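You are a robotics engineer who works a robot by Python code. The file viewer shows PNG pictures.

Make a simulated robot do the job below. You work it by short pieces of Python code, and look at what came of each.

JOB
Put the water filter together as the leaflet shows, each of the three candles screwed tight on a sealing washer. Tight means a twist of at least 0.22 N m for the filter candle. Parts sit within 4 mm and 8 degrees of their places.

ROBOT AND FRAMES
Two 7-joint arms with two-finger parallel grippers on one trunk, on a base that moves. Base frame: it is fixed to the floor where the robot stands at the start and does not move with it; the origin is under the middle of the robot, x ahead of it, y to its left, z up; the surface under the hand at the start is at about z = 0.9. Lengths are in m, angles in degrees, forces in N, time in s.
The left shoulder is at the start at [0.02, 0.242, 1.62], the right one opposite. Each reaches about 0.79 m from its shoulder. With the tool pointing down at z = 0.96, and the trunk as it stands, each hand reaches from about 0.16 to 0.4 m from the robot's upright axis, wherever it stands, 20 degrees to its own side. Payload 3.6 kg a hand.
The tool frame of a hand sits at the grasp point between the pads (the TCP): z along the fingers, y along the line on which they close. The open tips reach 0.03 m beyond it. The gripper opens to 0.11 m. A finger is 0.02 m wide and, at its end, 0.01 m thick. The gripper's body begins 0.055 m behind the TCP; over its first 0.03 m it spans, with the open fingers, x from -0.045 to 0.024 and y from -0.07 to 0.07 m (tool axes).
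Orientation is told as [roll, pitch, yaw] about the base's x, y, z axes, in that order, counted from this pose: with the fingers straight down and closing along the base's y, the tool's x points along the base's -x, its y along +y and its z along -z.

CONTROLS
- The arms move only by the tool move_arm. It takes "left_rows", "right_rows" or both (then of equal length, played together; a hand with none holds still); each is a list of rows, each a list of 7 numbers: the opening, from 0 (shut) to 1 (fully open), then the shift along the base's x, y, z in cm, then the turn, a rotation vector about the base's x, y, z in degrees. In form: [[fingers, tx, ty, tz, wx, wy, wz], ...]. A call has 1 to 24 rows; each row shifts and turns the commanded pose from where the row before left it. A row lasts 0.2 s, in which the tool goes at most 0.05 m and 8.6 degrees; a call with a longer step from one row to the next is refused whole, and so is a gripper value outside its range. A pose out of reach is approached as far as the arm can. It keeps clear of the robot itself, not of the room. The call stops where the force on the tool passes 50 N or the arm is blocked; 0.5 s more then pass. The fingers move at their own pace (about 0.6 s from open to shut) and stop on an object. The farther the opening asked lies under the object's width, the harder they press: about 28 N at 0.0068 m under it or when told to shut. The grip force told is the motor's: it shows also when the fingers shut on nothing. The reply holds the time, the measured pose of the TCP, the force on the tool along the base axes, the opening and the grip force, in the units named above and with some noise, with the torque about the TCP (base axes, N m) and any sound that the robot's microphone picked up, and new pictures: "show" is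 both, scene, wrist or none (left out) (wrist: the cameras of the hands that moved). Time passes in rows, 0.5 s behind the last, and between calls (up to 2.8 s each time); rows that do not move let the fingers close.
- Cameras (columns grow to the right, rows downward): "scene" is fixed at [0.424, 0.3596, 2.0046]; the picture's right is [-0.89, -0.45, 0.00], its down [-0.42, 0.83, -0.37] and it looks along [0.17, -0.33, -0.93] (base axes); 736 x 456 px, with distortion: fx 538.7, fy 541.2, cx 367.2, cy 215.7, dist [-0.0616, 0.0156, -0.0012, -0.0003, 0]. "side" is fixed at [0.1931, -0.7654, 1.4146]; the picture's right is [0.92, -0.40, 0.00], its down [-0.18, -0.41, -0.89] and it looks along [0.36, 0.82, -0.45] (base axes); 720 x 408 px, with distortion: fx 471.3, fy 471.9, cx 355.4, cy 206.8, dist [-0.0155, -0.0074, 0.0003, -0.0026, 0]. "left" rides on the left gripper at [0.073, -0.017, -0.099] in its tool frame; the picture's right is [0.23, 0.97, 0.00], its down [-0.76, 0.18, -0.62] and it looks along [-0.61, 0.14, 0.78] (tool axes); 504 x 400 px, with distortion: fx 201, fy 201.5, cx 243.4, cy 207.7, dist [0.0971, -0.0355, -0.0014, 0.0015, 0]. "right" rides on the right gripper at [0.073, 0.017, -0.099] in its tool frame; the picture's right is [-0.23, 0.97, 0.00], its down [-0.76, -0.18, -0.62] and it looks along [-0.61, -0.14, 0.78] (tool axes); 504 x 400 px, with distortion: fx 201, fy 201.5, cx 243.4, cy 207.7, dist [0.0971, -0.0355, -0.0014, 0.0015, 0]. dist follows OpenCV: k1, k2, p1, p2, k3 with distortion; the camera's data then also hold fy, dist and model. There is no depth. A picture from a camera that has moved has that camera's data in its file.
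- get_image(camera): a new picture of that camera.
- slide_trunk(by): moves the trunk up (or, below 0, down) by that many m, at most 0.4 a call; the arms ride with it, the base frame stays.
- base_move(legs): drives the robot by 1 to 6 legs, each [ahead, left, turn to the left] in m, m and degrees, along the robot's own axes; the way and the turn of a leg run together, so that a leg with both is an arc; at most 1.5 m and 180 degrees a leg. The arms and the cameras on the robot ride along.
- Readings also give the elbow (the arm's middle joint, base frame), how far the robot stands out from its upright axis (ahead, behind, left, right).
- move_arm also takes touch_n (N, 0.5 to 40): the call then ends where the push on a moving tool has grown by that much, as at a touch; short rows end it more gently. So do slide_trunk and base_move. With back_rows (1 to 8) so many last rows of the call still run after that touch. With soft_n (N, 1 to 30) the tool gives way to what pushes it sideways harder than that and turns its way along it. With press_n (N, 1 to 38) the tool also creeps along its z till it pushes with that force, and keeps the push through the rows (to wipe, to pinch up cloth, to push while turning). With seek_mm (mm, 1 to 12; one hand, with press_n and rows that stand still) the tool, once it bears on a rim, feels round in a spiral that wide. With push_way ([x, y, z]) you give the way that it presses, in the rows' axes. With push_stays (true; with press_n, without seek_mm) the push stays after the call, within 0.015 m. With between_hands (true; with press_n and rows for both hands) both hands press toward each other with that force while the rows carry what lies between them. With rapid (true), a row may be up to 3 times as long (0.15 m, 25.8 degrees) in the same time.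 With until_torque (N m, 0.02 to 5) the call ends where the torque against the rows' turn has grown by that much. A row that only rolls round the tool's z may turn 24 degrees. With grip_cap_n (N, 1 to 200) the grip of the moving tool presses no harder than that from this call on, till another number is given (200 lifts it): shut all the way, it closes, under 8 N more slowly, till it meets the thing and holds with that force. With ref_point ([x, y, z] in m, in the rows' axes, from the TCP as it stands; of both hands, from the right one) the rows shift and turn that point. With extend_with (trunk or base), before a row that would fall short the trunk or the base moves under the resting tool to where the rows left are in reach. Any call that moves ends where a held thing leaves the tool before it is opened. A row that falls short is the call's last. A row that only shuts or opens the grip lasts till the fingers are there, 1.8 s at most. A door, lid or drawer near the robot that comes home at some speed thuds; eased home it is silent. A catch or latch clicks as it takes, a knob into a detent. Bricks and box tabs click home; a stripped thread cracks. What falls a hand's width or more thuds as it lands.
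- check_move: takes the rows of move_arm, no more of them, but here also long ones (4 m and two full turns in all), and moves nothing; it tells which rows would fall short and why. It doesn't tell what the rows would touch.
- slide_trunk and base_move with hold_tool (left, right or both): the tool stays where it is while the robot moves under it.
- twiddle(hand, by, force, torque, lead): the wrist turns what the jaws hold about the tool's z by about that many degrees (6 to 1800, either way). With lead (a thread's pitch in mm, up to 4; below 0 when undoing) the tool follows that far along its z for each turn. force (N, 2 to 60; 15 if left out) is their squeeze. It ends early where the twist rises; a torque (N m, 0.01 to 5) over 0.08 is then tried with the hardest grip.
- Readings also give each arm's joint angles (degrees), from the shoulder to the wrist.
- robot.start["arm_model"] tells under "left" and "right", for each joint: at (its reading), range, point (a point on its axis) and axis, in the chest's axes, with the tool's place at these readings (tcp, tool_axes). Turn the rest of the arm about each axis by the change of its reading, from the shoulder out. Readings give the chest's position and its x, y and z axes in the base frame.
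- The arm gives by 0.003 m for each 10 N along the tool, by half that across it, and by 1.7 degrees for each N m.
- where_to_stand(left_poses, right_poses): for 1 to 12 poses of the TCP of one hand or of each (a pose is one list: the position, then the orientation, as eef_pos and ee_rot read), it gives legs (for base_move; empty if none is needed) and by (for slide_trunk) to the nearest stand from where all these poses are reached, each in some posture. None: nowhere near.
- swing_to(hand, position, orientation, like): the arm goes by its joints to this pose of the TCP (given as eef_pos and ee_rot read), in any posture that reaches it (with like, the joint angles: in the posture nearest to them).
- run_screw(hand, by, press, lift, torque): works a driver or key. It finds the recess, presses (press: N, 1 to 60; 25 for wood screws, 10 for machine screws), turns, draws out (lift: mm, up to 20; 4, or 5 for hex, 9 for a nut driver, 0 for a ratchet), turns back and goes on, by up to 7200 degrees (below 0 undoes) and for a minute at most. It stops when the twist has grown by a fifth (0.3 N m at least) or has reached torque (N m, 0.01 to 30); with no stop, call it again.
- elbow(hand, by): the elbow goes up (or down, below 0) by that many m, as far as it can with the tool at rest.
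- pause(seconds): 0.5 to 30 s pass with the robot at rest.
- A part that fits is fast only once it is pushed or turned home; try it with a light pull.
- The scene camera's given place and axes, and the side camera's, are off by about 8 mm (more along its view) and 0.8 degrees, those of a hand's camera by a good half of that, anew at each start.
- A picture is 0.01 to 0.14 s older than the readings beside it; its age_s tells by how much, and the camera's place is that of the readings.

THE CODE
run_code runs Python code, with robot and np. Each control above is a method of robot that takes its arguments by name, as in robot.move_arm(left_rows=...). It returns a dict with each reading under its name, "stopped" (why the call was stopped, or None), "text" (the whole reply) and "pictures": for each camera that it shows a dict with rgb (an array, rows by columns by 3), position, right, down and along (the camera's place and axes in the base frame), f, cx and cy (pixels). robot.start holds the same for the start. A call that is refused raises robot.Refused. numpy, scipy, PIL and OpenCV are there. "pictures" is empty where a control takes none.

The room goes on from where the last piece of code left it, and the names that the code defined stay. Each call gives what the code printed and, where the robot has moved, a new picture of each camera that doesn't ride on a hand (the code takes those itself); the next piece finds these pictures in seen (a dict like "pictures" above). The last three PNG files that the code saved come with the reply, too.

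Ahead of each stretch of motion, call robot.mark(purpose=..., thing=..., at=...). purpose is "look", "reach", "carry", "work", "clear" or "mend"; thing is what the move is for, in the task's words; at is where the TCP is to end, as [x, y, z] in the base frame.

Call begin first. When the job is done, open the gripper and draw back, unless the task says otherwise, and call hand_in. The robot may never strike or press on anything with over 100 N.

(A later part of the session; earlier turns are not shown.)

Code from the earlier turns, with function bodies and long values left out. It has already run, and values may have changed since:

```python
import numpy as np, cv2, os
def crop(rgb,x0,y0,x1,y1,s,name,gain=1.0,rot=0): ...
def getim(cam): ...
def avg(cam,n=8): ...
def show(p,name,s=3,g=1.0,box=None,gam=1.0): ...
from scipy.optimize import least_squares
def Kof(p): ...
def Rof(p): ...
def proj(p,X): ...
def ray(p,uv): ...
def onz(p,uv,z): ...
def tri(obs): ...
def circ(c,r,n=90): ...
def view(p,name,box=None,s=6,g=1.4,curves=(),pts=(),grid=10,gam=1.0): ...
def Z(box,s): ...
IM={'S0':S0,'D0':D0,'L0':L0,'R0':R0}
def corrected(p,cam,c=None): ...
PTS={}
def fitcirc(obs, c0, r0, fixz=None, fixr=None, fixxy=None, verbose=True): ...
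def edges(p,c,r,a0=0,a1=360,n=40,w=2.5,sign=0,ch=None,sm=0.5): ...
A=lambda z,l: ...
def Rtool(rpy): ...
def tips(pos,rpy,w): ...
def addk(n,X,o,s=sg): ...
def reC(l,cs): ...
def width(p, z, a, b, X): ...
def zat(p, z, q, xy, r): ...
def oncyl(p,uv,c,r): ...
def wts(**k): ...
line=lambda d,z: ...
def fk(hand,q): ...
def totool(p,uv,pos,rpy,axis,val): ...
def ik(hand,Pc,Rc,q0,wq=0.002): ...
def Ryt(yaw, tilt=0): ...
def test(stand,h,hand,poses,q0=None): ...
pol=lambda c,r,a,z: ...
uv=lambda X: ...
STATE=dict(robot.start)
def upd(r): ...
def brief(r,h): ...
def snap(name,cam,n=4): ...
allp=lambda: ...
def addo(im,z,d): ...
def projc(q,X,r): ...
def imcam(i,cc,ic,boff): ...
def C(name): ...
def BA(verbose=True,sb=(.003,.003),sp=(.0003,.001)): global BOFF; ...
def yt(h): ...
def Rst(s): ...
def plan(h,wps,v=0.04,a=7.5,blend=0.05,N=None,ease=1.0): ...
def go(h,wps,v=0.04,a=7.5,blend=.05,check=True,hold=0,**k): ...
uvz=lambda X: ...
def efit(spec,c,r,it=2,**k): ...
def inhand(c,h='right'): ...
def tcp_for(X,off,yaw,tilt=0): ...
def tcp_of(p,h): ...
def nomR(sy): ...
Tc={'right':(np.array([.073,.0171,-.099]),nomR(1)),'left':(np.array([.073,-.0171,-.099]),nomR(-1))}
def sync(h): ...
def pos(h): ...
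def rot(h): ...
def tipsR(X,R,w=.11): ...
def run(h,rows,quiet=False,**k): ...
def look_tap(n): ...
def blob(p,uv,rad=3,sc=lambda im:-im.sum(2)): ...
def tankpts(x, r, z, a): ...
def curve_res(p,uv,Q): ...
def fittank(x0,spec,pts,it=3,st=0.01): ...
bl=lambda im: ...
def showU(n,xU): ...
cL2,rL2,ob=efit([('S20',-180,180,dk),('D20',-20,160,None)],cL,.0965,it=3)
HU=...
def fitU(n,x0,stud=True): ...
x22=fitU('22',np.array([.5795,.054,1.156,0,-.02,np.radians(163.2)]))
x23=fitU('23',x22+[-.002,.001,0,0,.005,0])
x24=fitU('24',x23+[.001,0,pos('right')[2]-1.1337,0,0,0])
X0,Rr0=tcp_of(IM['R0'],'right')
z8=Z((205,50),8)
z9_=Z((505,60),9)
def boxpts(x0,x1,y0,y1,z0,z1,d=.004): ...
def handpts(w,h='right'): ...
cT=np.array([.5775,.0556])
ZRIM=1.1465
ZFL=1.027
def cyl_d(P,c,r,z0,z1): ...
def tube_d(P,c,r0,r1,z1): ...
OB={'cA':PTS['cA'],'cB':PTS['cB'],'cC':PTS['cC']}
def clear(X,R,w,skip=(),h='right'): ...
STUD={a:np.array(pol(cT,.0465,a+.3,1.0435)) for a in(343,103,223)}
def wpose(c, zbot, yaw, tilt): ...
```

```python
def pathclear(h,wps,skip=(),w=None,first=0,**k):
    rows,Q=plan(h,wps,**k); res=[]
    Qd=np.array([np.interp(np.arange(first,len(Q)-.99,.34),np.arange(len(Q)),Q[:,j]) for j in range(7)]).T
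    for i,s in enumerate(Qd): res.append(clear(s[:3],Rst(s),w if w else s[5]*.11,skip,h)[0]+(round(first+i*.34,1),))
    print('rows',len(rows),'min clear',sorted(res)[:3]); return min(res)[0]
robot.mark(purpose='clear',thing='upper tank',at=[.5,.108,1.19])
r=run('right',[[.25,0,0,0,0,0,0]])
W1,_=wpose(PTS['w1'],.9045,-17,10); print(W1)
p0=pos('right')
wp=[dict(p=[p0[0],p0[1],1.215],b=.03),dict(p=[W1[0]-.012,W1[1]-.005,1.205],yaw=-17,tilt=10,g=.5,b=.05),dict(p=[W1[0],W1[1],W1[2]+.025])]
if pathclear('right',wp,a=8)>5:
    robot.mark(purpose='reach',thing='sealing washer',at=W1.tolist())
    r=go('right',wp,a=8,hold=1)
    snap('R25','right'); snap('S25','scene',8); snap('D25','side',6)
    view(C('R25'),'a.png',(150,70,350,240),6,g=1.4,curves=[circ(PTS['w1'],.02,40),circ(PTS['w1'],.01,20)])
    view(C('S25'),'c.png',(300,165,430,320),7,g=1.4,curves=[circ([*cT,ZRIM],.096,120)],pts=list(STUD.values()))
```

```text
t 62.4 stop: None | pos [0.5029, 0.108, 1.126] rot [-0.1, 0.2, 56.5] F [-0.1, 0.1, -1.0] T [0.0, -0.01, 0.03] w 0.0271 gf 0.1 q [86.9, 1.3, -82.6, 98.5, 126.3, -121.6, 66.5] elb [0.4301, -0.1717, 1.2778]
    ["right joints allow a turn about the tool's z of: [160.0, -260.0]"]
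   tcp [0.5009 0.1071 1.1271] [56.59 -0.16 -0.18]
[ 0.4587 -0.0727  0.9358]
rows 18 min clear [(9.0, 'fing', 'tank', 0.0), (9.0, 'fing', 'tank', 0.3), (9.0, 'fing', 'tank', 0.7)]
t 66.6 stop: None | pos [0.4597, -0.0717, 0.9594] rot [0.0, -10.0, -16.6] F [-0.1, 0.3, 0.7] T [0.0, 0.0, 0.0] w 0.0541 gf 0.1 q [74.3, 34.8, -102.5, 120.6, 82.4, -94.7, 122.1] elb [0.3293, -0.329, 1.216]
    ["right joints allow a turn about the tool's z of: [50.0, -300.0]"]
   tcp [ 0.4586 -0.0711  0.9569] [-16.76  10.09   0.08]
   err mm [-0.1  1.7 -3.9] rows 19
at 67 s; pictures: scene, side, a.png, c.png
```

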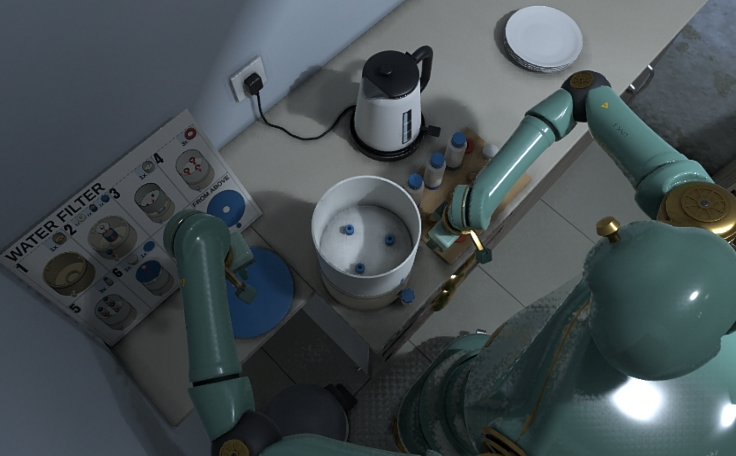

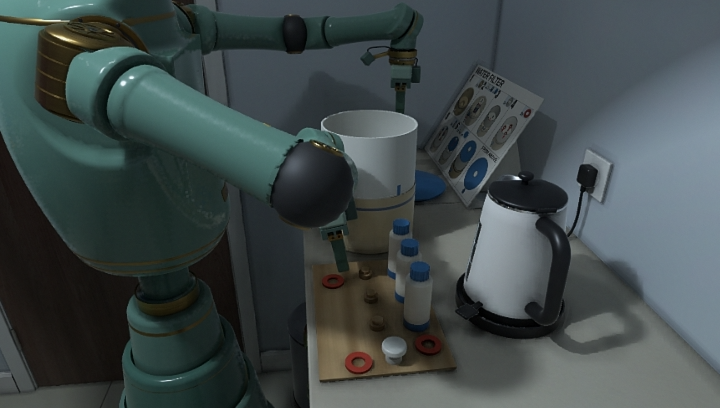

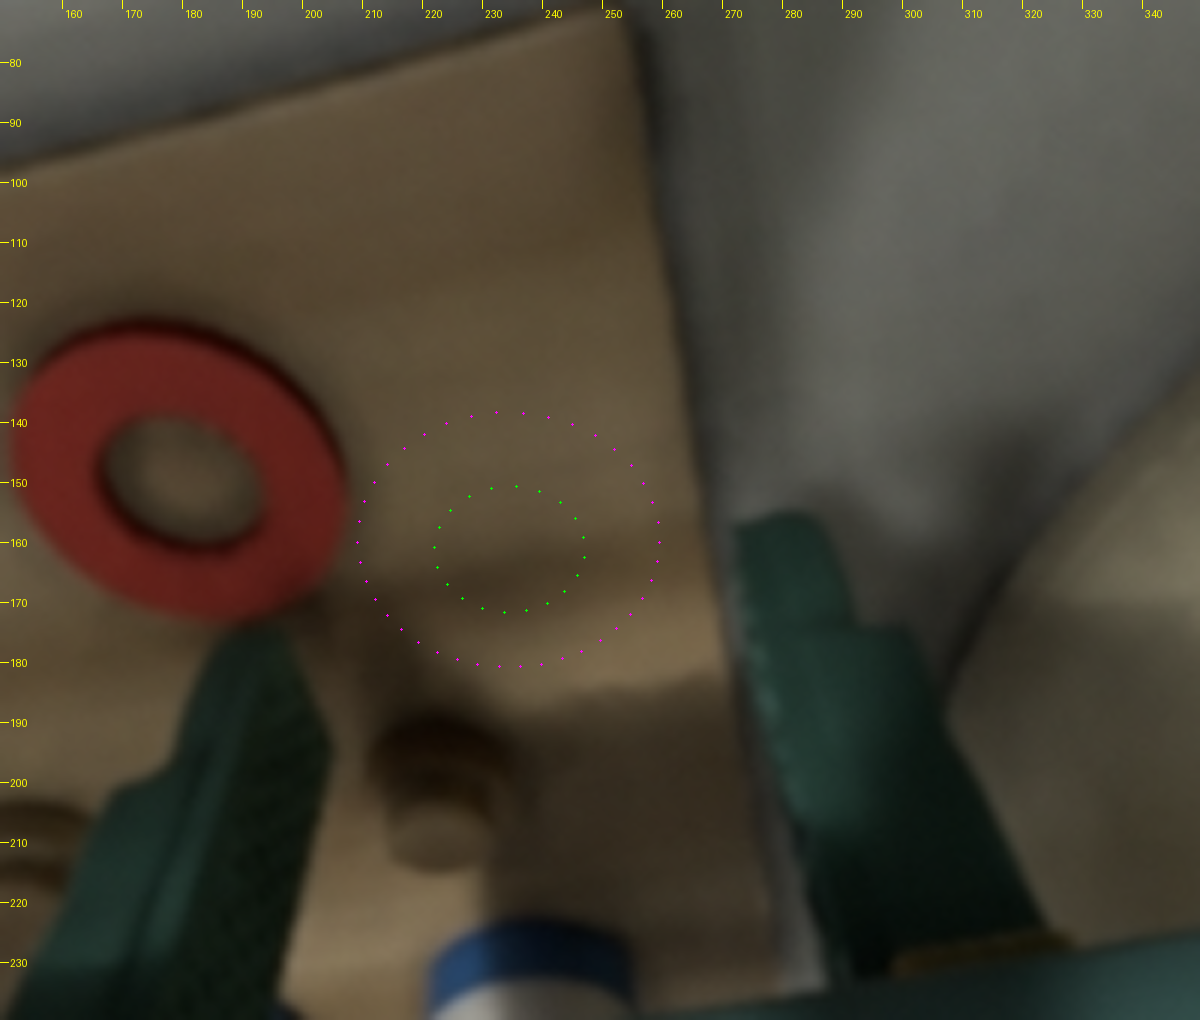

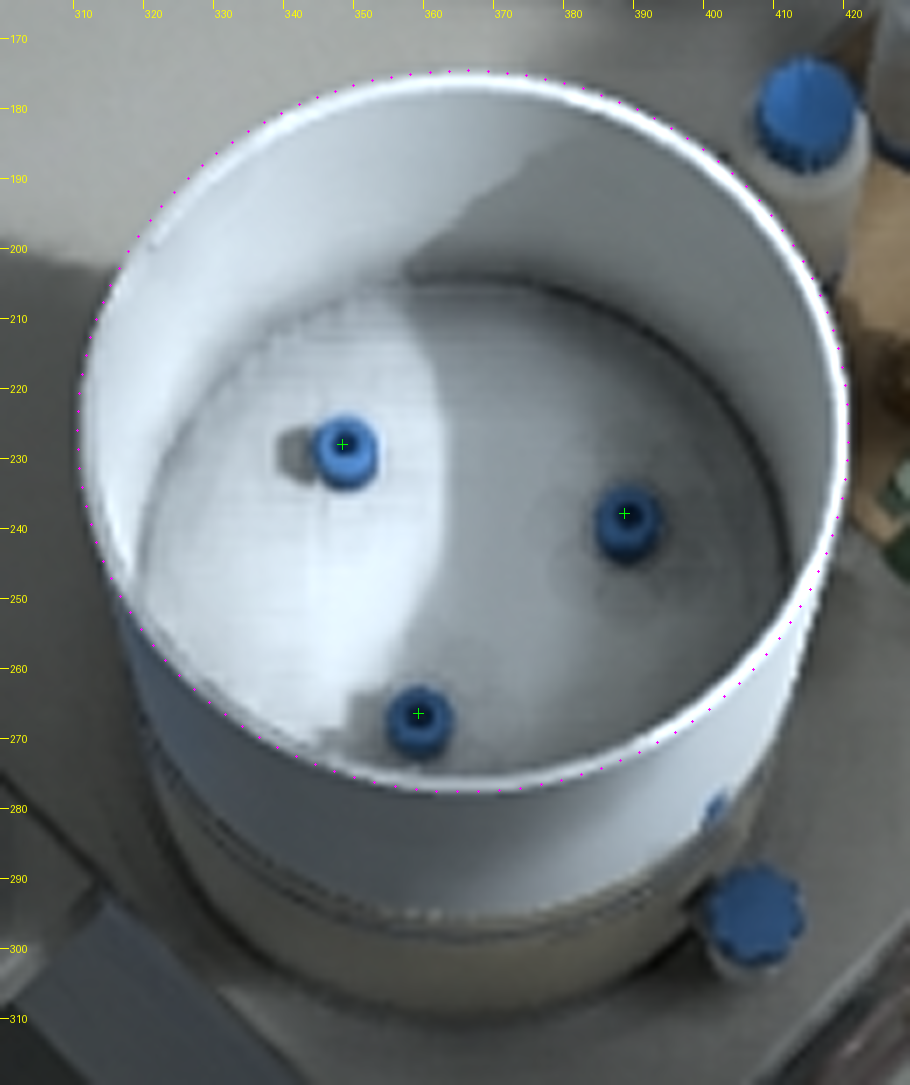

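```python
red=[-1,1,1]
def fitwasher(i,c0,z=.9099):
    c=np.array([c0[0],c0[1],z])
    for w in(3,1.5):
        e=edges(C(i),c,.010,0,360,36,w=w,ch=[1,-1,-1]); e2=edges(C(i),c,.020,0,360,36,w=w,ch=[-1,.7,.7])
        ci,ri=fitcirc([(C(i),e)],c,.01,fixz=z,verbose=False); co,ro=fitcirc([(C(i),e2)],c,.02,fixz=z,verbose=False); c=(ci+co)/2
    print('hole',ci,round(ri,4),'outer',co,round(ro,4)); return c
c0=onz(C('R25'),Z((150,70),6)(180,485),.9099)[0]; w1n=fitwasher('R25',c0); print(w1n-PTS['w1'], onz(C('D25'),[[332.7,281]],.9099))
view(C('D25'),'a.png',(300,205,470,390),6,pts=[PTS[k] for k in('w1','w2','w3','cA','cB','cC','knob','bFR','bNR','bNL')]+[w1n])
view(C('R25'),'b.png',(0,0,504,260),3,grid=20,pts=[w1n])
print(clear(*wpose(w1n,.9045,-17,10),.055))
```

```text
hole [ 0.4322 -0.1029  0.9099] 0.0092 outer [ 0.4323 -0.103   0.9099] 0.0203
[-0.0293 -0.0294  0.    ] [[ 0.4315 -0.1064  0.9099]]
[(38.9, 'fing', 'peg1'), (41.0, 'fing', 'peg2'), (65.9, 'body', 'tank'), (75.1, 'box', 'cA')]
at 67 s; pictures: a.png, b.png
```

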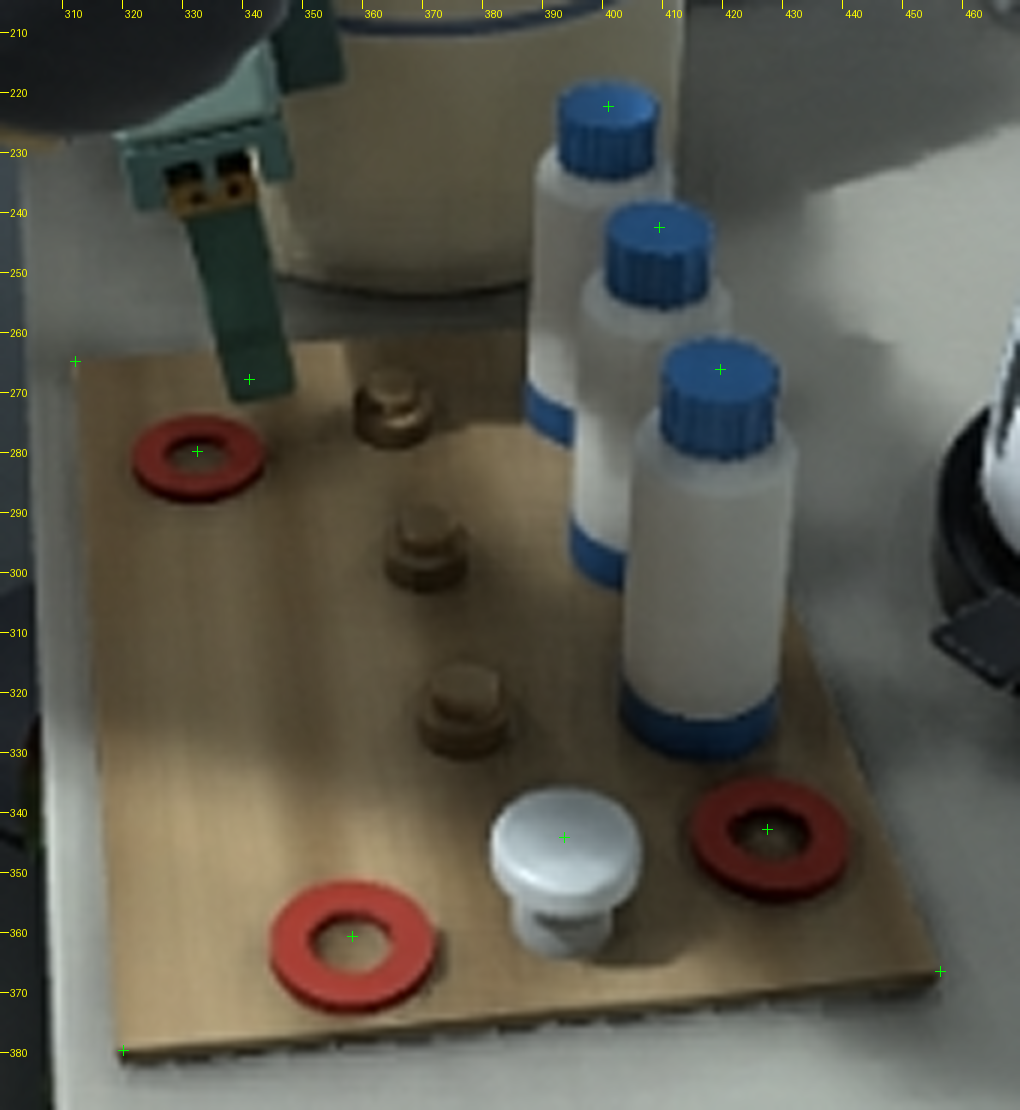

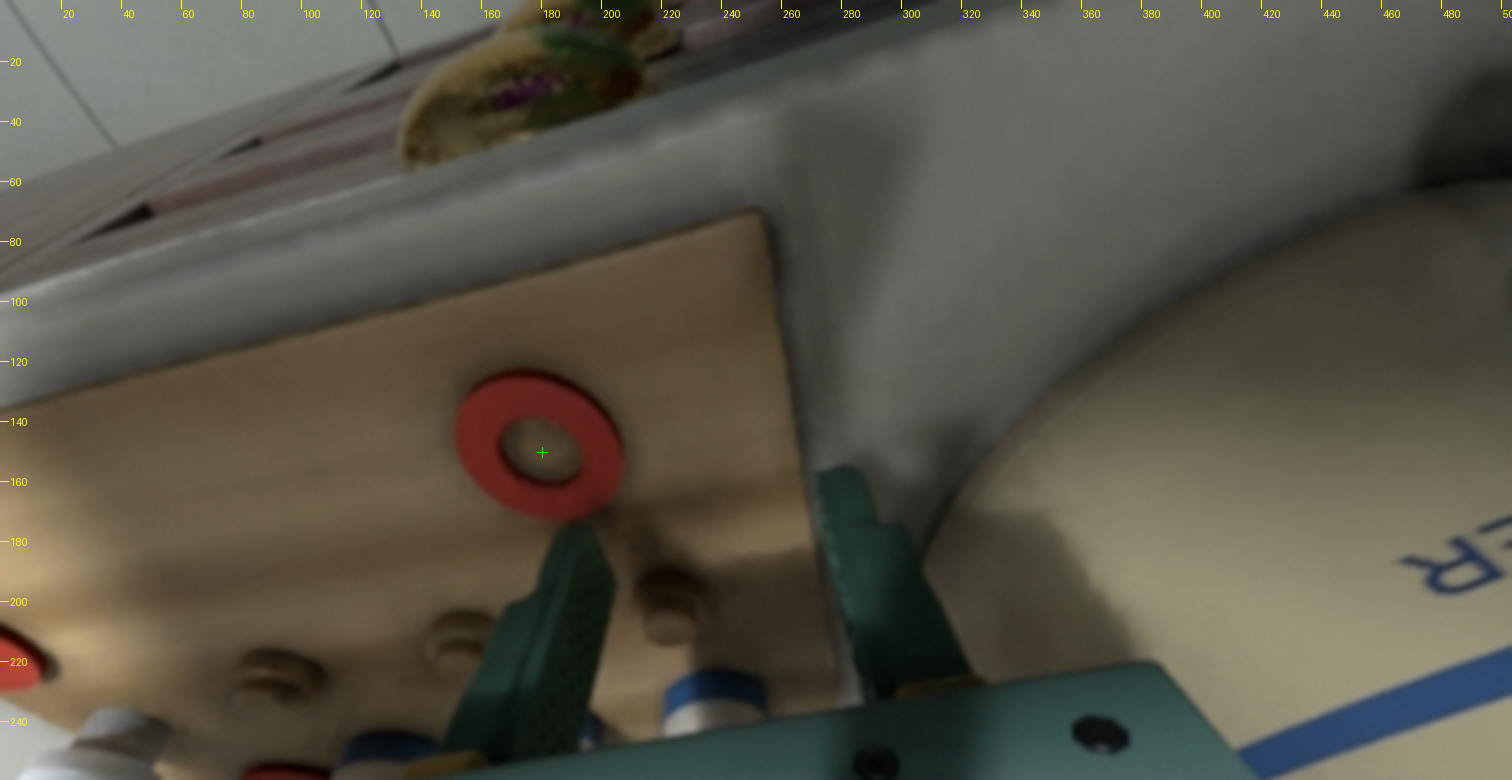

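```python
w1n=np.array([.4322,-.1038,.9099]); W1,_=wpose(w1n,.9045,-17,10)
robot.mark(purpose='reach',thing='sealing washer',at=W1.tolist())
r=go('right',[dict(p=[W1[0],W1[1],W1[2]+.019],yaw=-17,tilt=10,b=.008),dict(p=[W1[0],W1[1],W1[2]+.012])],v=.018)
snap('R26','right'); wn=fitwasher('R26',w1n)
print('need',wpose(wn,.9045,-17,10)[0]-pos('right'))
view(C('R26'),'a.png',(150,70,350,240),6,g=1.4,curves=[circ(wn,.02,40),circ(wn,.01,20)])
```

```text
t 67.9 stop: None | pos [0.43, -0.1053, 0.9496] rot [-0.1, -10.0, -17.3] F [0.8, -0.5, 0.0] T [0.01, 0.01, 0.02] w 0.0541 gf 0.1 q [72.2, 42.8, -103.9, 126.0, 77.5, -92.8, 120.5] elb [0.2933, -0.3508, 1.2177]
    ["right joints allow a turn about the tool's z of: [50.0, -300.0]"]
   tcp [ 0.4302 -0.1043  0.9499] [-17.3   10.05   0.04]
   err mm [ 0.7 -1.3  2.2] rows 4
hole [ 0.4332 -0.1044  0.9099] 0.0091 outer [ 0.4336 -0.1046  0.9099] 0.0206
need [ 0.0005  0.0006 -0.0142]
at 68 s; pictures: scene, side, a.png
```

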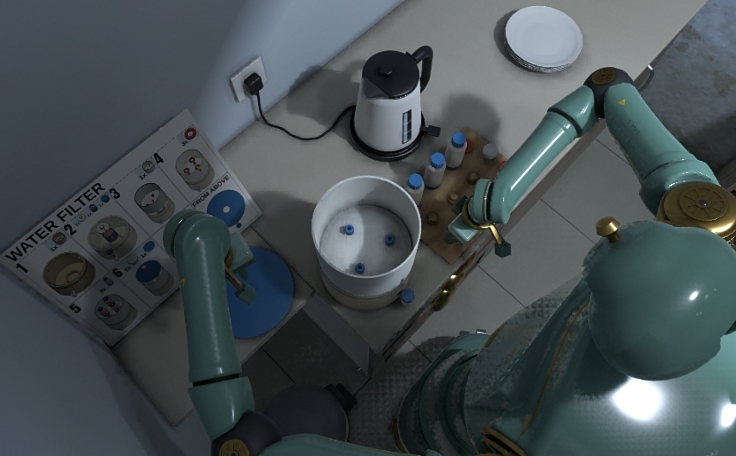

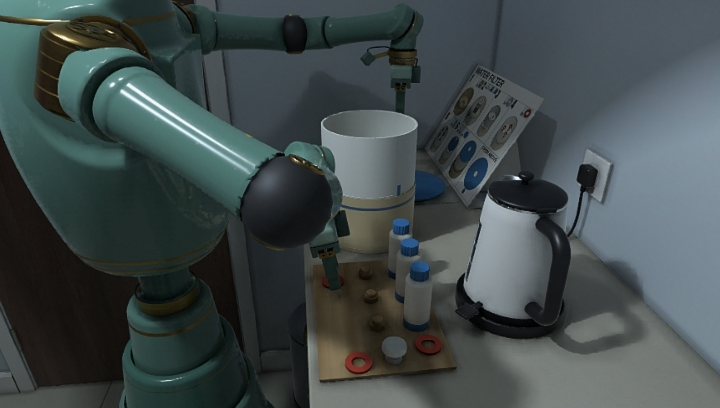

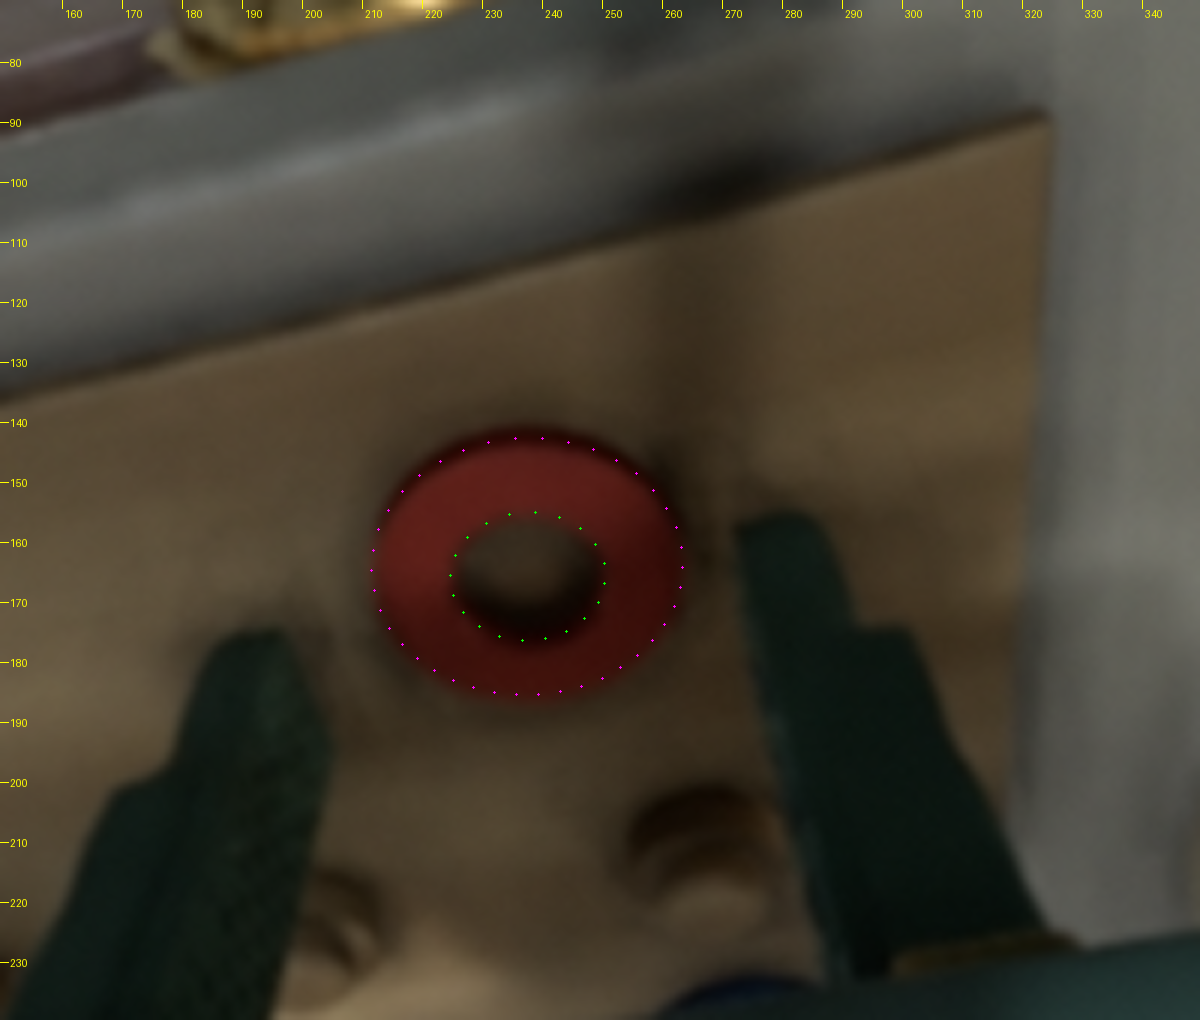

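```python
r=run('right',[[.49,.04,0,-.45,0,0,0]]+[[.49,0,0,-.4,0,0,0]]*4,touch_n=2.5)
if r['stopped'] and pos('right')[2]<.939:
    r=run('right',[[0,0,0,0,0,0,0]],grip_cap_n=14)
snap('R27','right'); snap('D27','side'); wn=fitwasher('R27',wn); offw=inhand(wn); print(offw)
view(C('R27'),'a.png',(170,110,310,240),8,g=1.8,curves=[circ(wn,.02,40),circ(wn,.01,20)])
view(C('D27'),'b.png',(305,250,365,305),14,g=1.8)
```

```text
t 69.3 stop: stopped in row 4 (right hand): the force on the tool changed by as much as was asked; the commanded pose now lies on the row's line, as far along as the tool got | pos [0.4302, -0.1042, 0.9383] rot [-0.1, -10.0, -17.3] F [-0.5, 0.0, 1.2] T [-0.05, -0.02, 0.0] w 0.0541 gf 0.1 q [70.7, 42.4, -104.1, 124.5, 75.7, -91.8, 119.7] elb [0.2939, -0.3532, 1.2079]
    ["right joints allow a turn about the tool's z of: [50.0, -300.0]", "stopped in row 4 (right hand): the force on the tool changed by as much as was asked; the commanded pose now lies on the row's line, as far along as the tool got"]
   tcp [ 0.4292 -0.104   0.939 ] [-17.22   9.94  -0.1 ]
hole [ 0.432  -0.1043  0.9099] 0.0092 outer [ 0.4327 -0.1046  0.9099] 0.0204
[0.0019 0.0006 0.0292]
at 69 s; pictures: scene, side, a.png, b.png
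```

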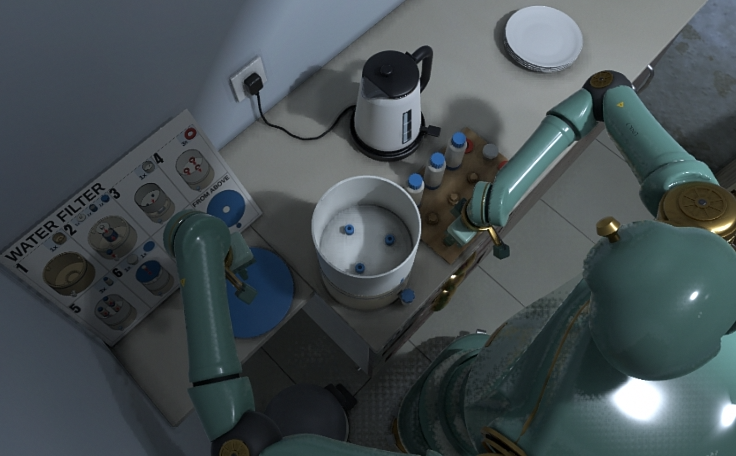

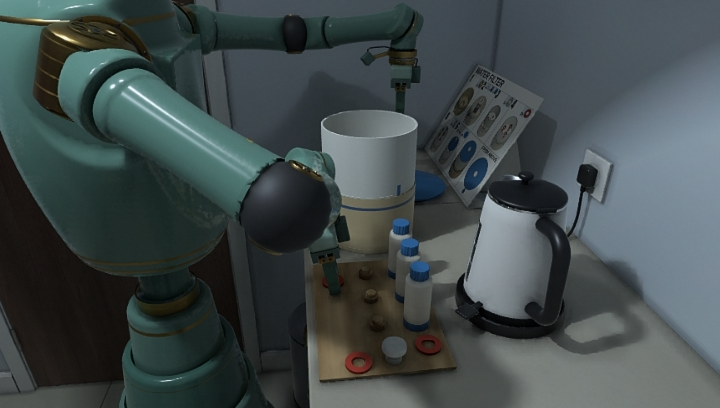

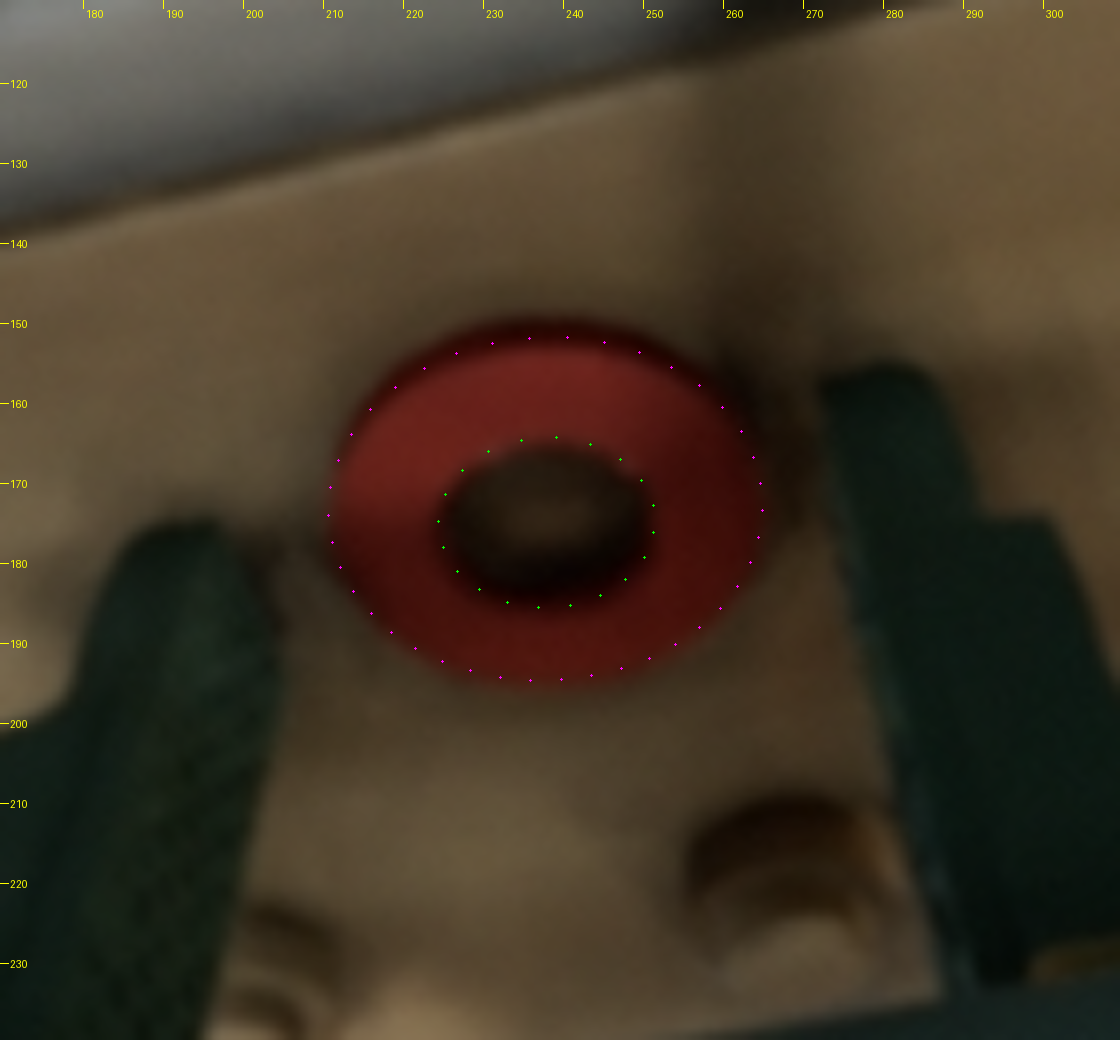

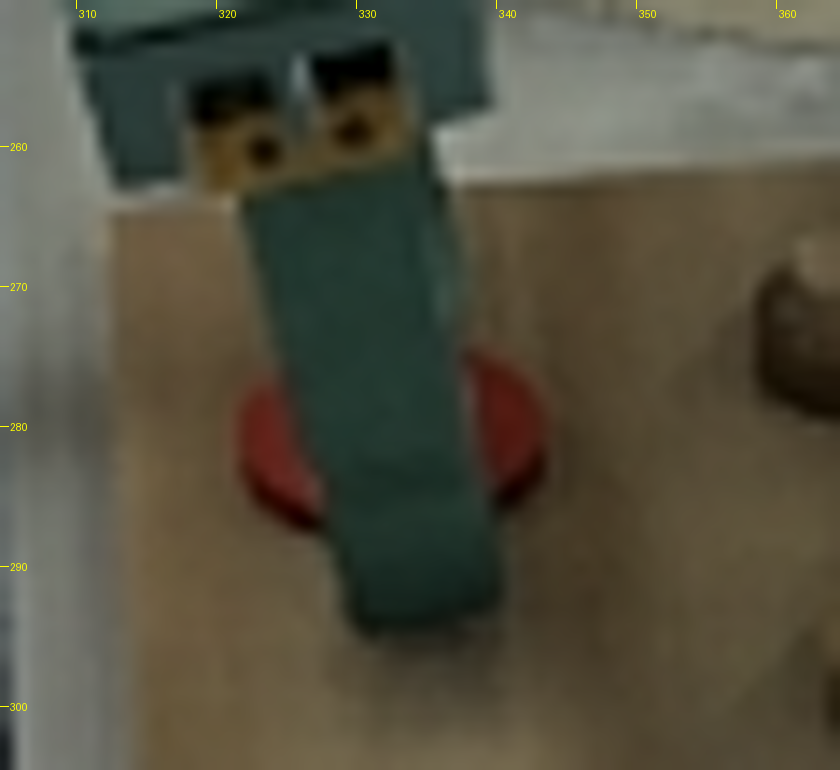

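```python
z14=Z((305,250),14); X=(pos('right')+np.array(STATE['right_eef_pos']))/2; R=rot('right'); p=C('D27')
o=R.T@(p['position']-X); d=ray(p,A(z14,[(357,636),(500,608),(430,626)]))@R; t=(-.0541/2-.0095-o[1])/d[:,1]; Pt=o+d*t[:,None]; print(Pt, Pt@R.T+X)
view(p,'b.png',(315,270,355,305),22,g=2.2,grid=5,pts=list(tipsR(X,R,.0541)),curves=[circ([.432,-.1045,.9035],.02,30),circ([.432,-.1045,.9099],.02,30)])
```

```text
[[ 0.0104 -0.0365  0.0318]
 [-0.008  -0.0365  0.0323]
 [ 0.0011 -0.0365  0.0327]] [[ 0.4143 -0.1377  0.9056]
 [ 0.4317 -0.1431  0.9083]
 [ 0.4232 -0.1404  0.9063]]
at 69 s; pictures: b.png
```

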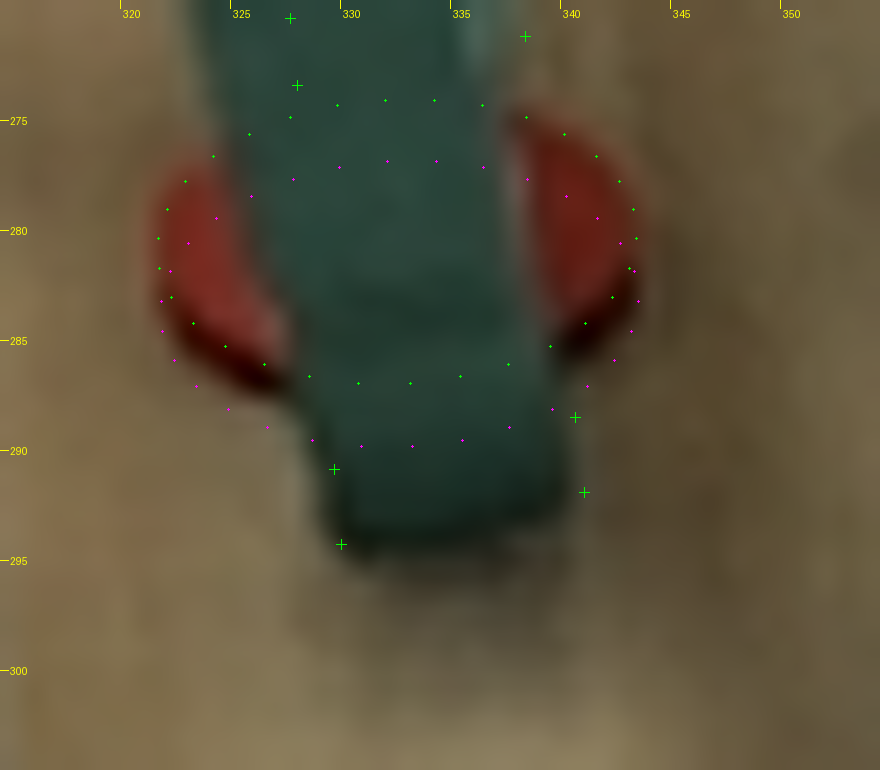

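```python
r=run('right',[[0,0,0,0,0,0,0]],grip_cap_n=14)
snap('R28','right'); wn=fitwasher('R28',wn,z=.9105); offw=inhand(wn); print(offw)
view(C('R28'),'a.png',(170,110,310,240),8,g=1.8,curves=[circ(wn,.02,40),circ(wn,.01,20)])
Xw,Rw=wpose(STUD[343],1.055,-17,10)
p0=pos('right')
wp=[dict(p=[p0[0]+.003,p0[1]+.003,1.205],b=.055),dict(p=[Xw[0],Xw[1],1.205],yaw=-17,tilt=10,b=.02),dict(p=Xw)]
pathclear('right',wp,w=.04); rows,Q=plan('right',wp); print(robot.check_move(right_rows=rows)['text'])
```

```text
t 70.5 stop: None | pos [0.4299, -0.1041, 0.9383] rot [-0.1, -9.9, -17.3] F [-1.0, 0.2, 1.1] T [0.0, 0.04, 0.01] w 0.0393 gf 12.3 q [70.7, 42.4, -104.0, 124.6, 75.9, -91.8, 119.7] elb [0.2939, -0.3532, 1.2079]
    ["right joints allow a turn about the tool's z of: [50.0, -300.0]"]
   tcp [ 0.4288 -0.1041  0.9389] [-17.21   9.82  -0.09]
hole [ 0.4312 -0.1058  0.9105] 0.0091 outer [ 0.4317 -0.1064  0.9105] 0.0204
[ 0.0017 -0.0011  0.0286]
rows 16 min clear [(13.3, 'box', 'tank', 15.0), (14.8, 'body', 'tank', 14.6), (18.4, 'body', 'tank', 14.3)]
every row is in reach
at 70 s; pictures: scene, side, a.png
```

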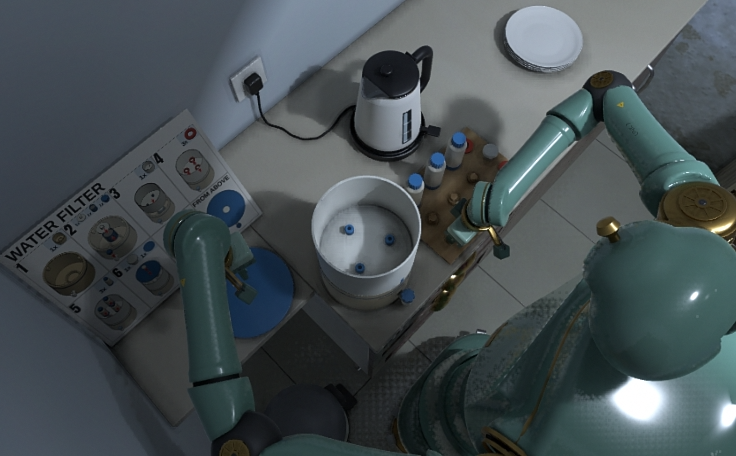

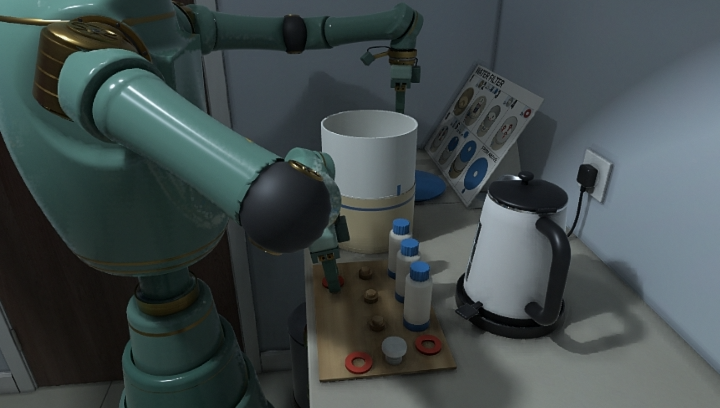

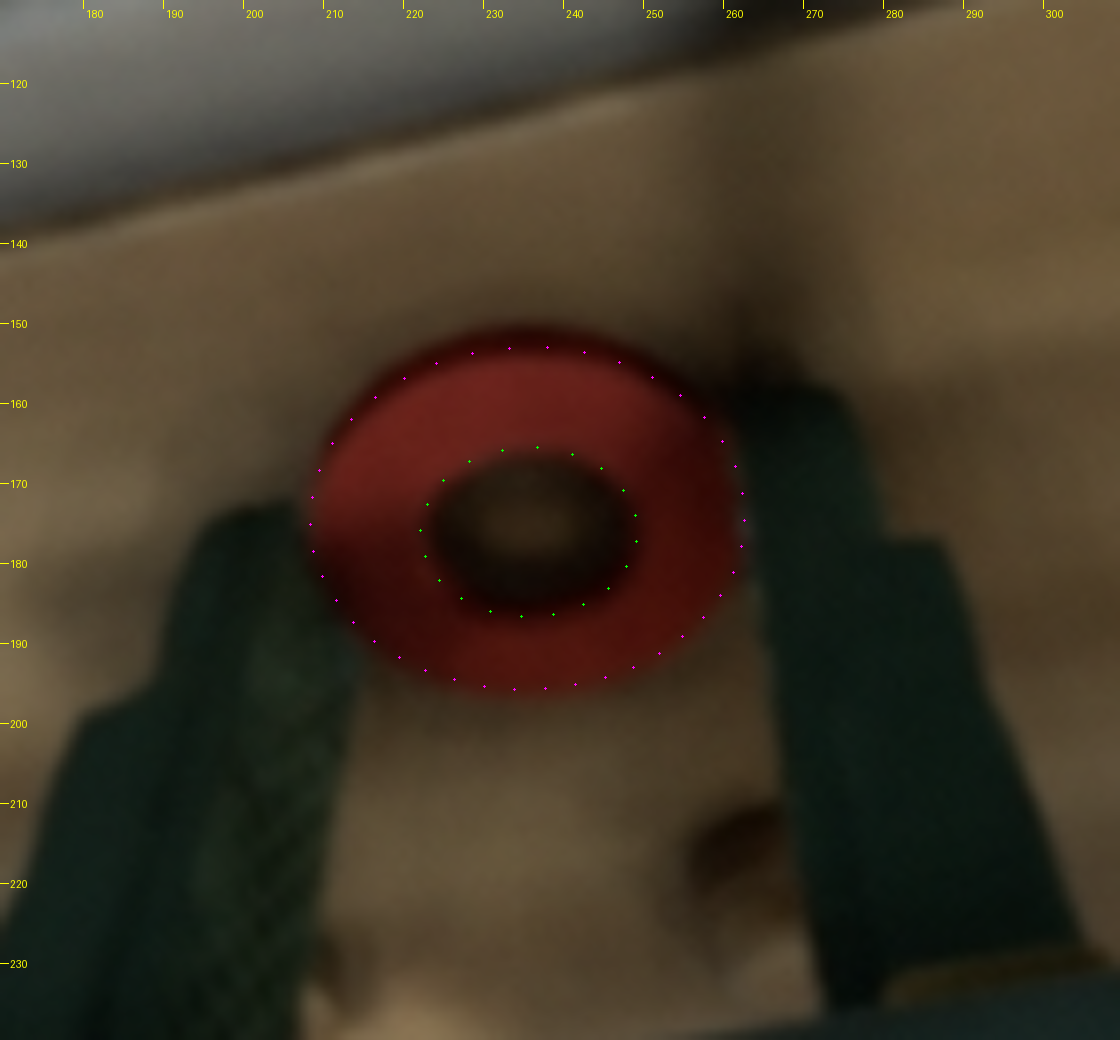

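```python
robot.mark(purpose='carry',thing='sealing washer',at=[float(Xw[0]),float(Xw[1]),1.061])
r=go('right',wp,hold=1)
def look_stud(n,a,zs=1.0435,h='right'):
    snap('R'+n,'right',6); snap('S'+n,'scene',4); p=C('R'+n)
    wc=pos(h)+rot(h)@offw
    view(p,'a.png',(180,110,300,220),10,g=1.5,curves=[circ(wc,.02,40),circ(wc,.01,20),circ(STUD[a],.009,24),circ([*STUD[a][:2],ZFL],.009,24)])
    view(p,'b.png',(0,0,504,260),2,grid=20,pts=list(STUD.values()))
    return p,wc
p,wc=look_stud('29',343)
```

```text
t 74.1 stop: None | pos [0.6227, 0.0425, 1.0887] rot [0.1, -10.0, -17.1] F [0.4, 0.1, -0.3] T [-0.05, -0.01, 0.03] w 0.0393 gf 12.6 q [91.8, 4.4, -94.0, 81.1, 110.4, -100.9, 111.0] elb [0.4244, -0.1889, 1.2992]
    ["right joints allow a turn about the tool's z of: [90.0, -290.0]"]
   tcp [0.6206 0.0427 1.0884] [-17.16  10.01  -0.  ]
   err mm [ 1.3 -0.4  2.1] rows 17
at 74 s; pictures: scene, side, a.png, b.png
```

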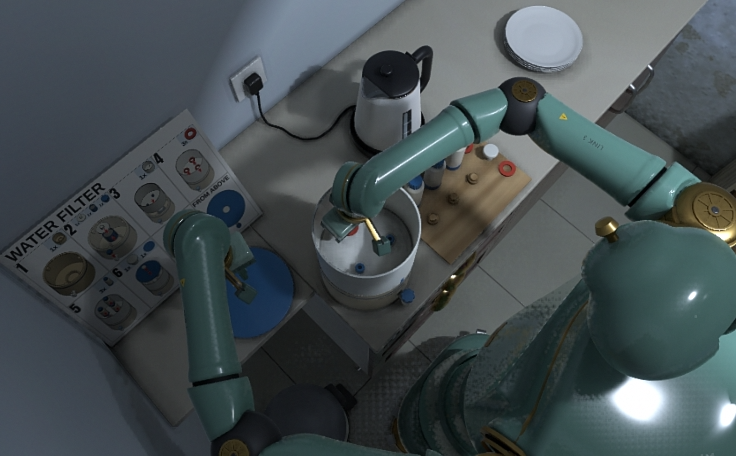

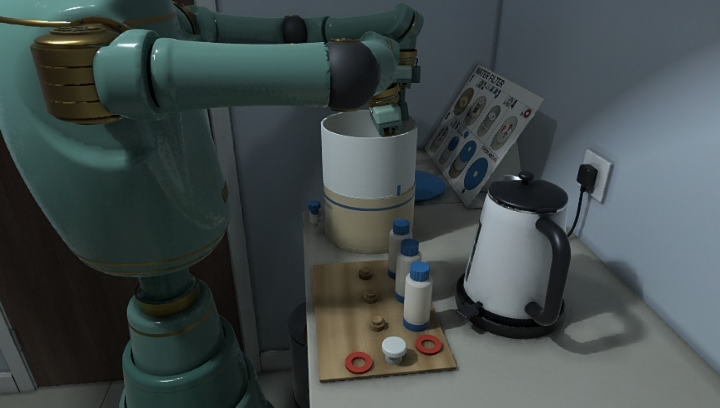

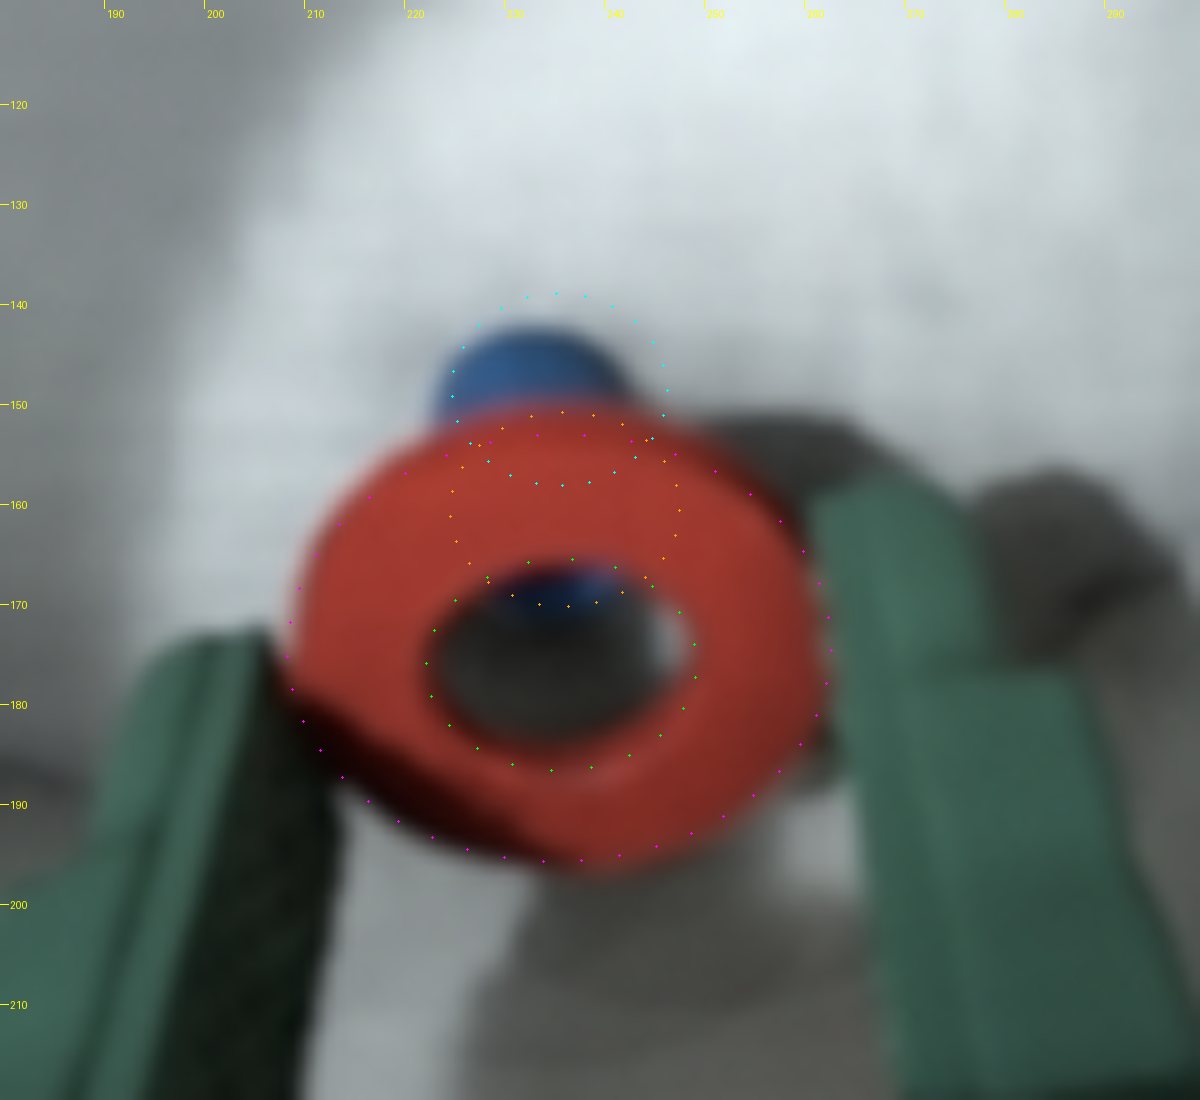

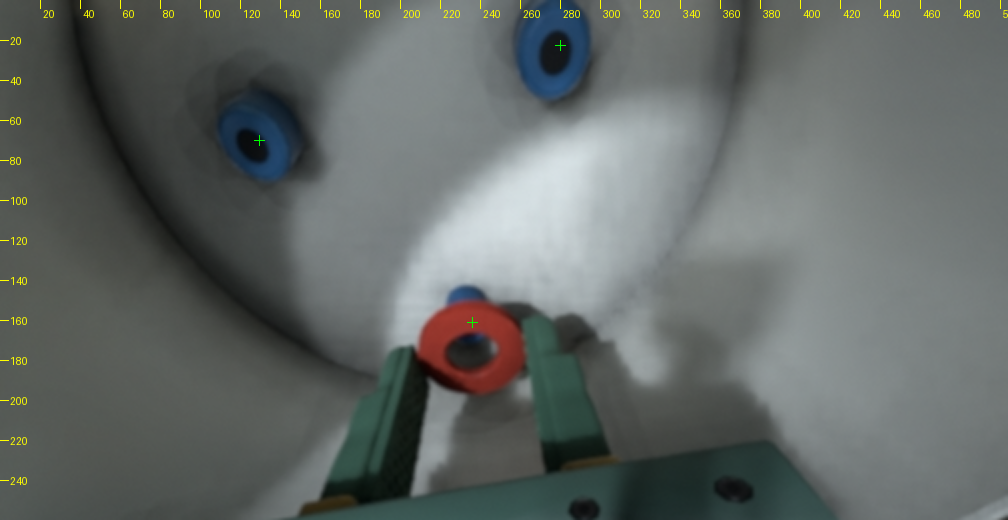

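```python
def holec(p,uv,r=7):
    im=p['rgbf']; u0,v0=np.round(uv).astype(int)
    for _ in range(2):
        uu,vv=np.meshgrid(np.arange(u0-r-4,u0+r+5),np.arange(v0-r-4,v0+r+5)); ok=(uu>=0)&(vv>=0)&(uu<im.shape[1])&(vv<im.shape[0])
        b=im[np.clip(vv,0,im.shape[0]-1),np.clip(uu,0,im.shape[1]-1),2]; m=ok&(np.hypot(uu-u0,vv-v0)<r+4)
        lo=b[m].min(); hi=np.percentile(b[m],70); w=np.clip((lo+hi)/2+.15*(hi-lo)-b,0,.3*(hi-lo))*m
        n,lab=cv2.connectedComponents((w>0).astype(np.uint8)); k=lab.ravel()[np.argmin(np.where(m,b,999))]; w=w*(lab==k)
        c=np.array([(w*uu).sum(),(w*vv).sum()])/w.sum(); u0,v0=np.round(c).astype(int)
    return c
def stud_shift(p,others,free_z=True):
    hs=[holec(p,proj(p,STUD[a])[0]) for a in others]
    f=lambda d:np.r_[np.concatenate([(proj(p,STUD[a]+d)[0]-h)/.4 for a,h in zip(others,hs)]),d[2]/(.002 if free_z else 1e-5)]
    s=least_squares(f,np.zeros(3),x_scale=.001); print('holes',np.round(hs,1).tolist(),'shift',s.x*1000,'res',np.round(s.fun,1)); return s.x
# refine the studs from the scene view
hS=np.array([blob(C('S25'),proj(C('S25'),STUD[a])[0],1.5,sc=lambda im:-im[...,2]) for a in(343,103,223)]); X=onz(C('S25'),hS,1.0435); cc=X.mean(0)
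print(X,cc,[(np.hypot(*(x-cc)[:2]).round(4),np.degrees(np.arctan2(*(x-cc)[1::-1])).round(1)) for x in X])
d=stud_shift(p,[223,103]); print('stud',STUD[343]+d,'washer',wc)
for zf in(1.027,1.030): c,_,_=efit([('R29',110,215,[1,1,0])],np.array([*(STUD[343]+d)[:2],zf]),.0088,fixz=zf,fixr=.0088,it=3)
view(p,'a.png',(90,0,320,200),5,g=1.3,curves=[circ(STUD[a]+d,.009,24) for a in STUD]+[circ([*(STUD[a]+d)[:2],ZFL+d[2]],.009,24) for a in STUD])
```

```text
[[0.6216 0.0418 1.0435]
 [0.5665 0.1011 1.0435]
 [0.5424 0.0233 1.0435]] [0.5768 0.0554 1.0435] [(np.float64(0.0468), np.float64(-16.9)), (np.float64(0.0469), np.float64(102.8)), (np.float64(0.0471), np.float64(-137.0))]
holes [[125.3, 72.3], [277.4, 25.5]] shift [-0.3706 -1.7589  2.3533] res [ 0.6  1.4 -0.6 -1.3  1.2]
stud [0.6217 0.0405 1.0459] washer [0.6233 0.0406 1.06  ]
c [0.6233 0.0391 1.027 ] r 0.0088 rms 0.05
c [0.6218 0.0401 1.03  ] r 0.0088 rms 0.08
at 74 s; pictures: a.png
```

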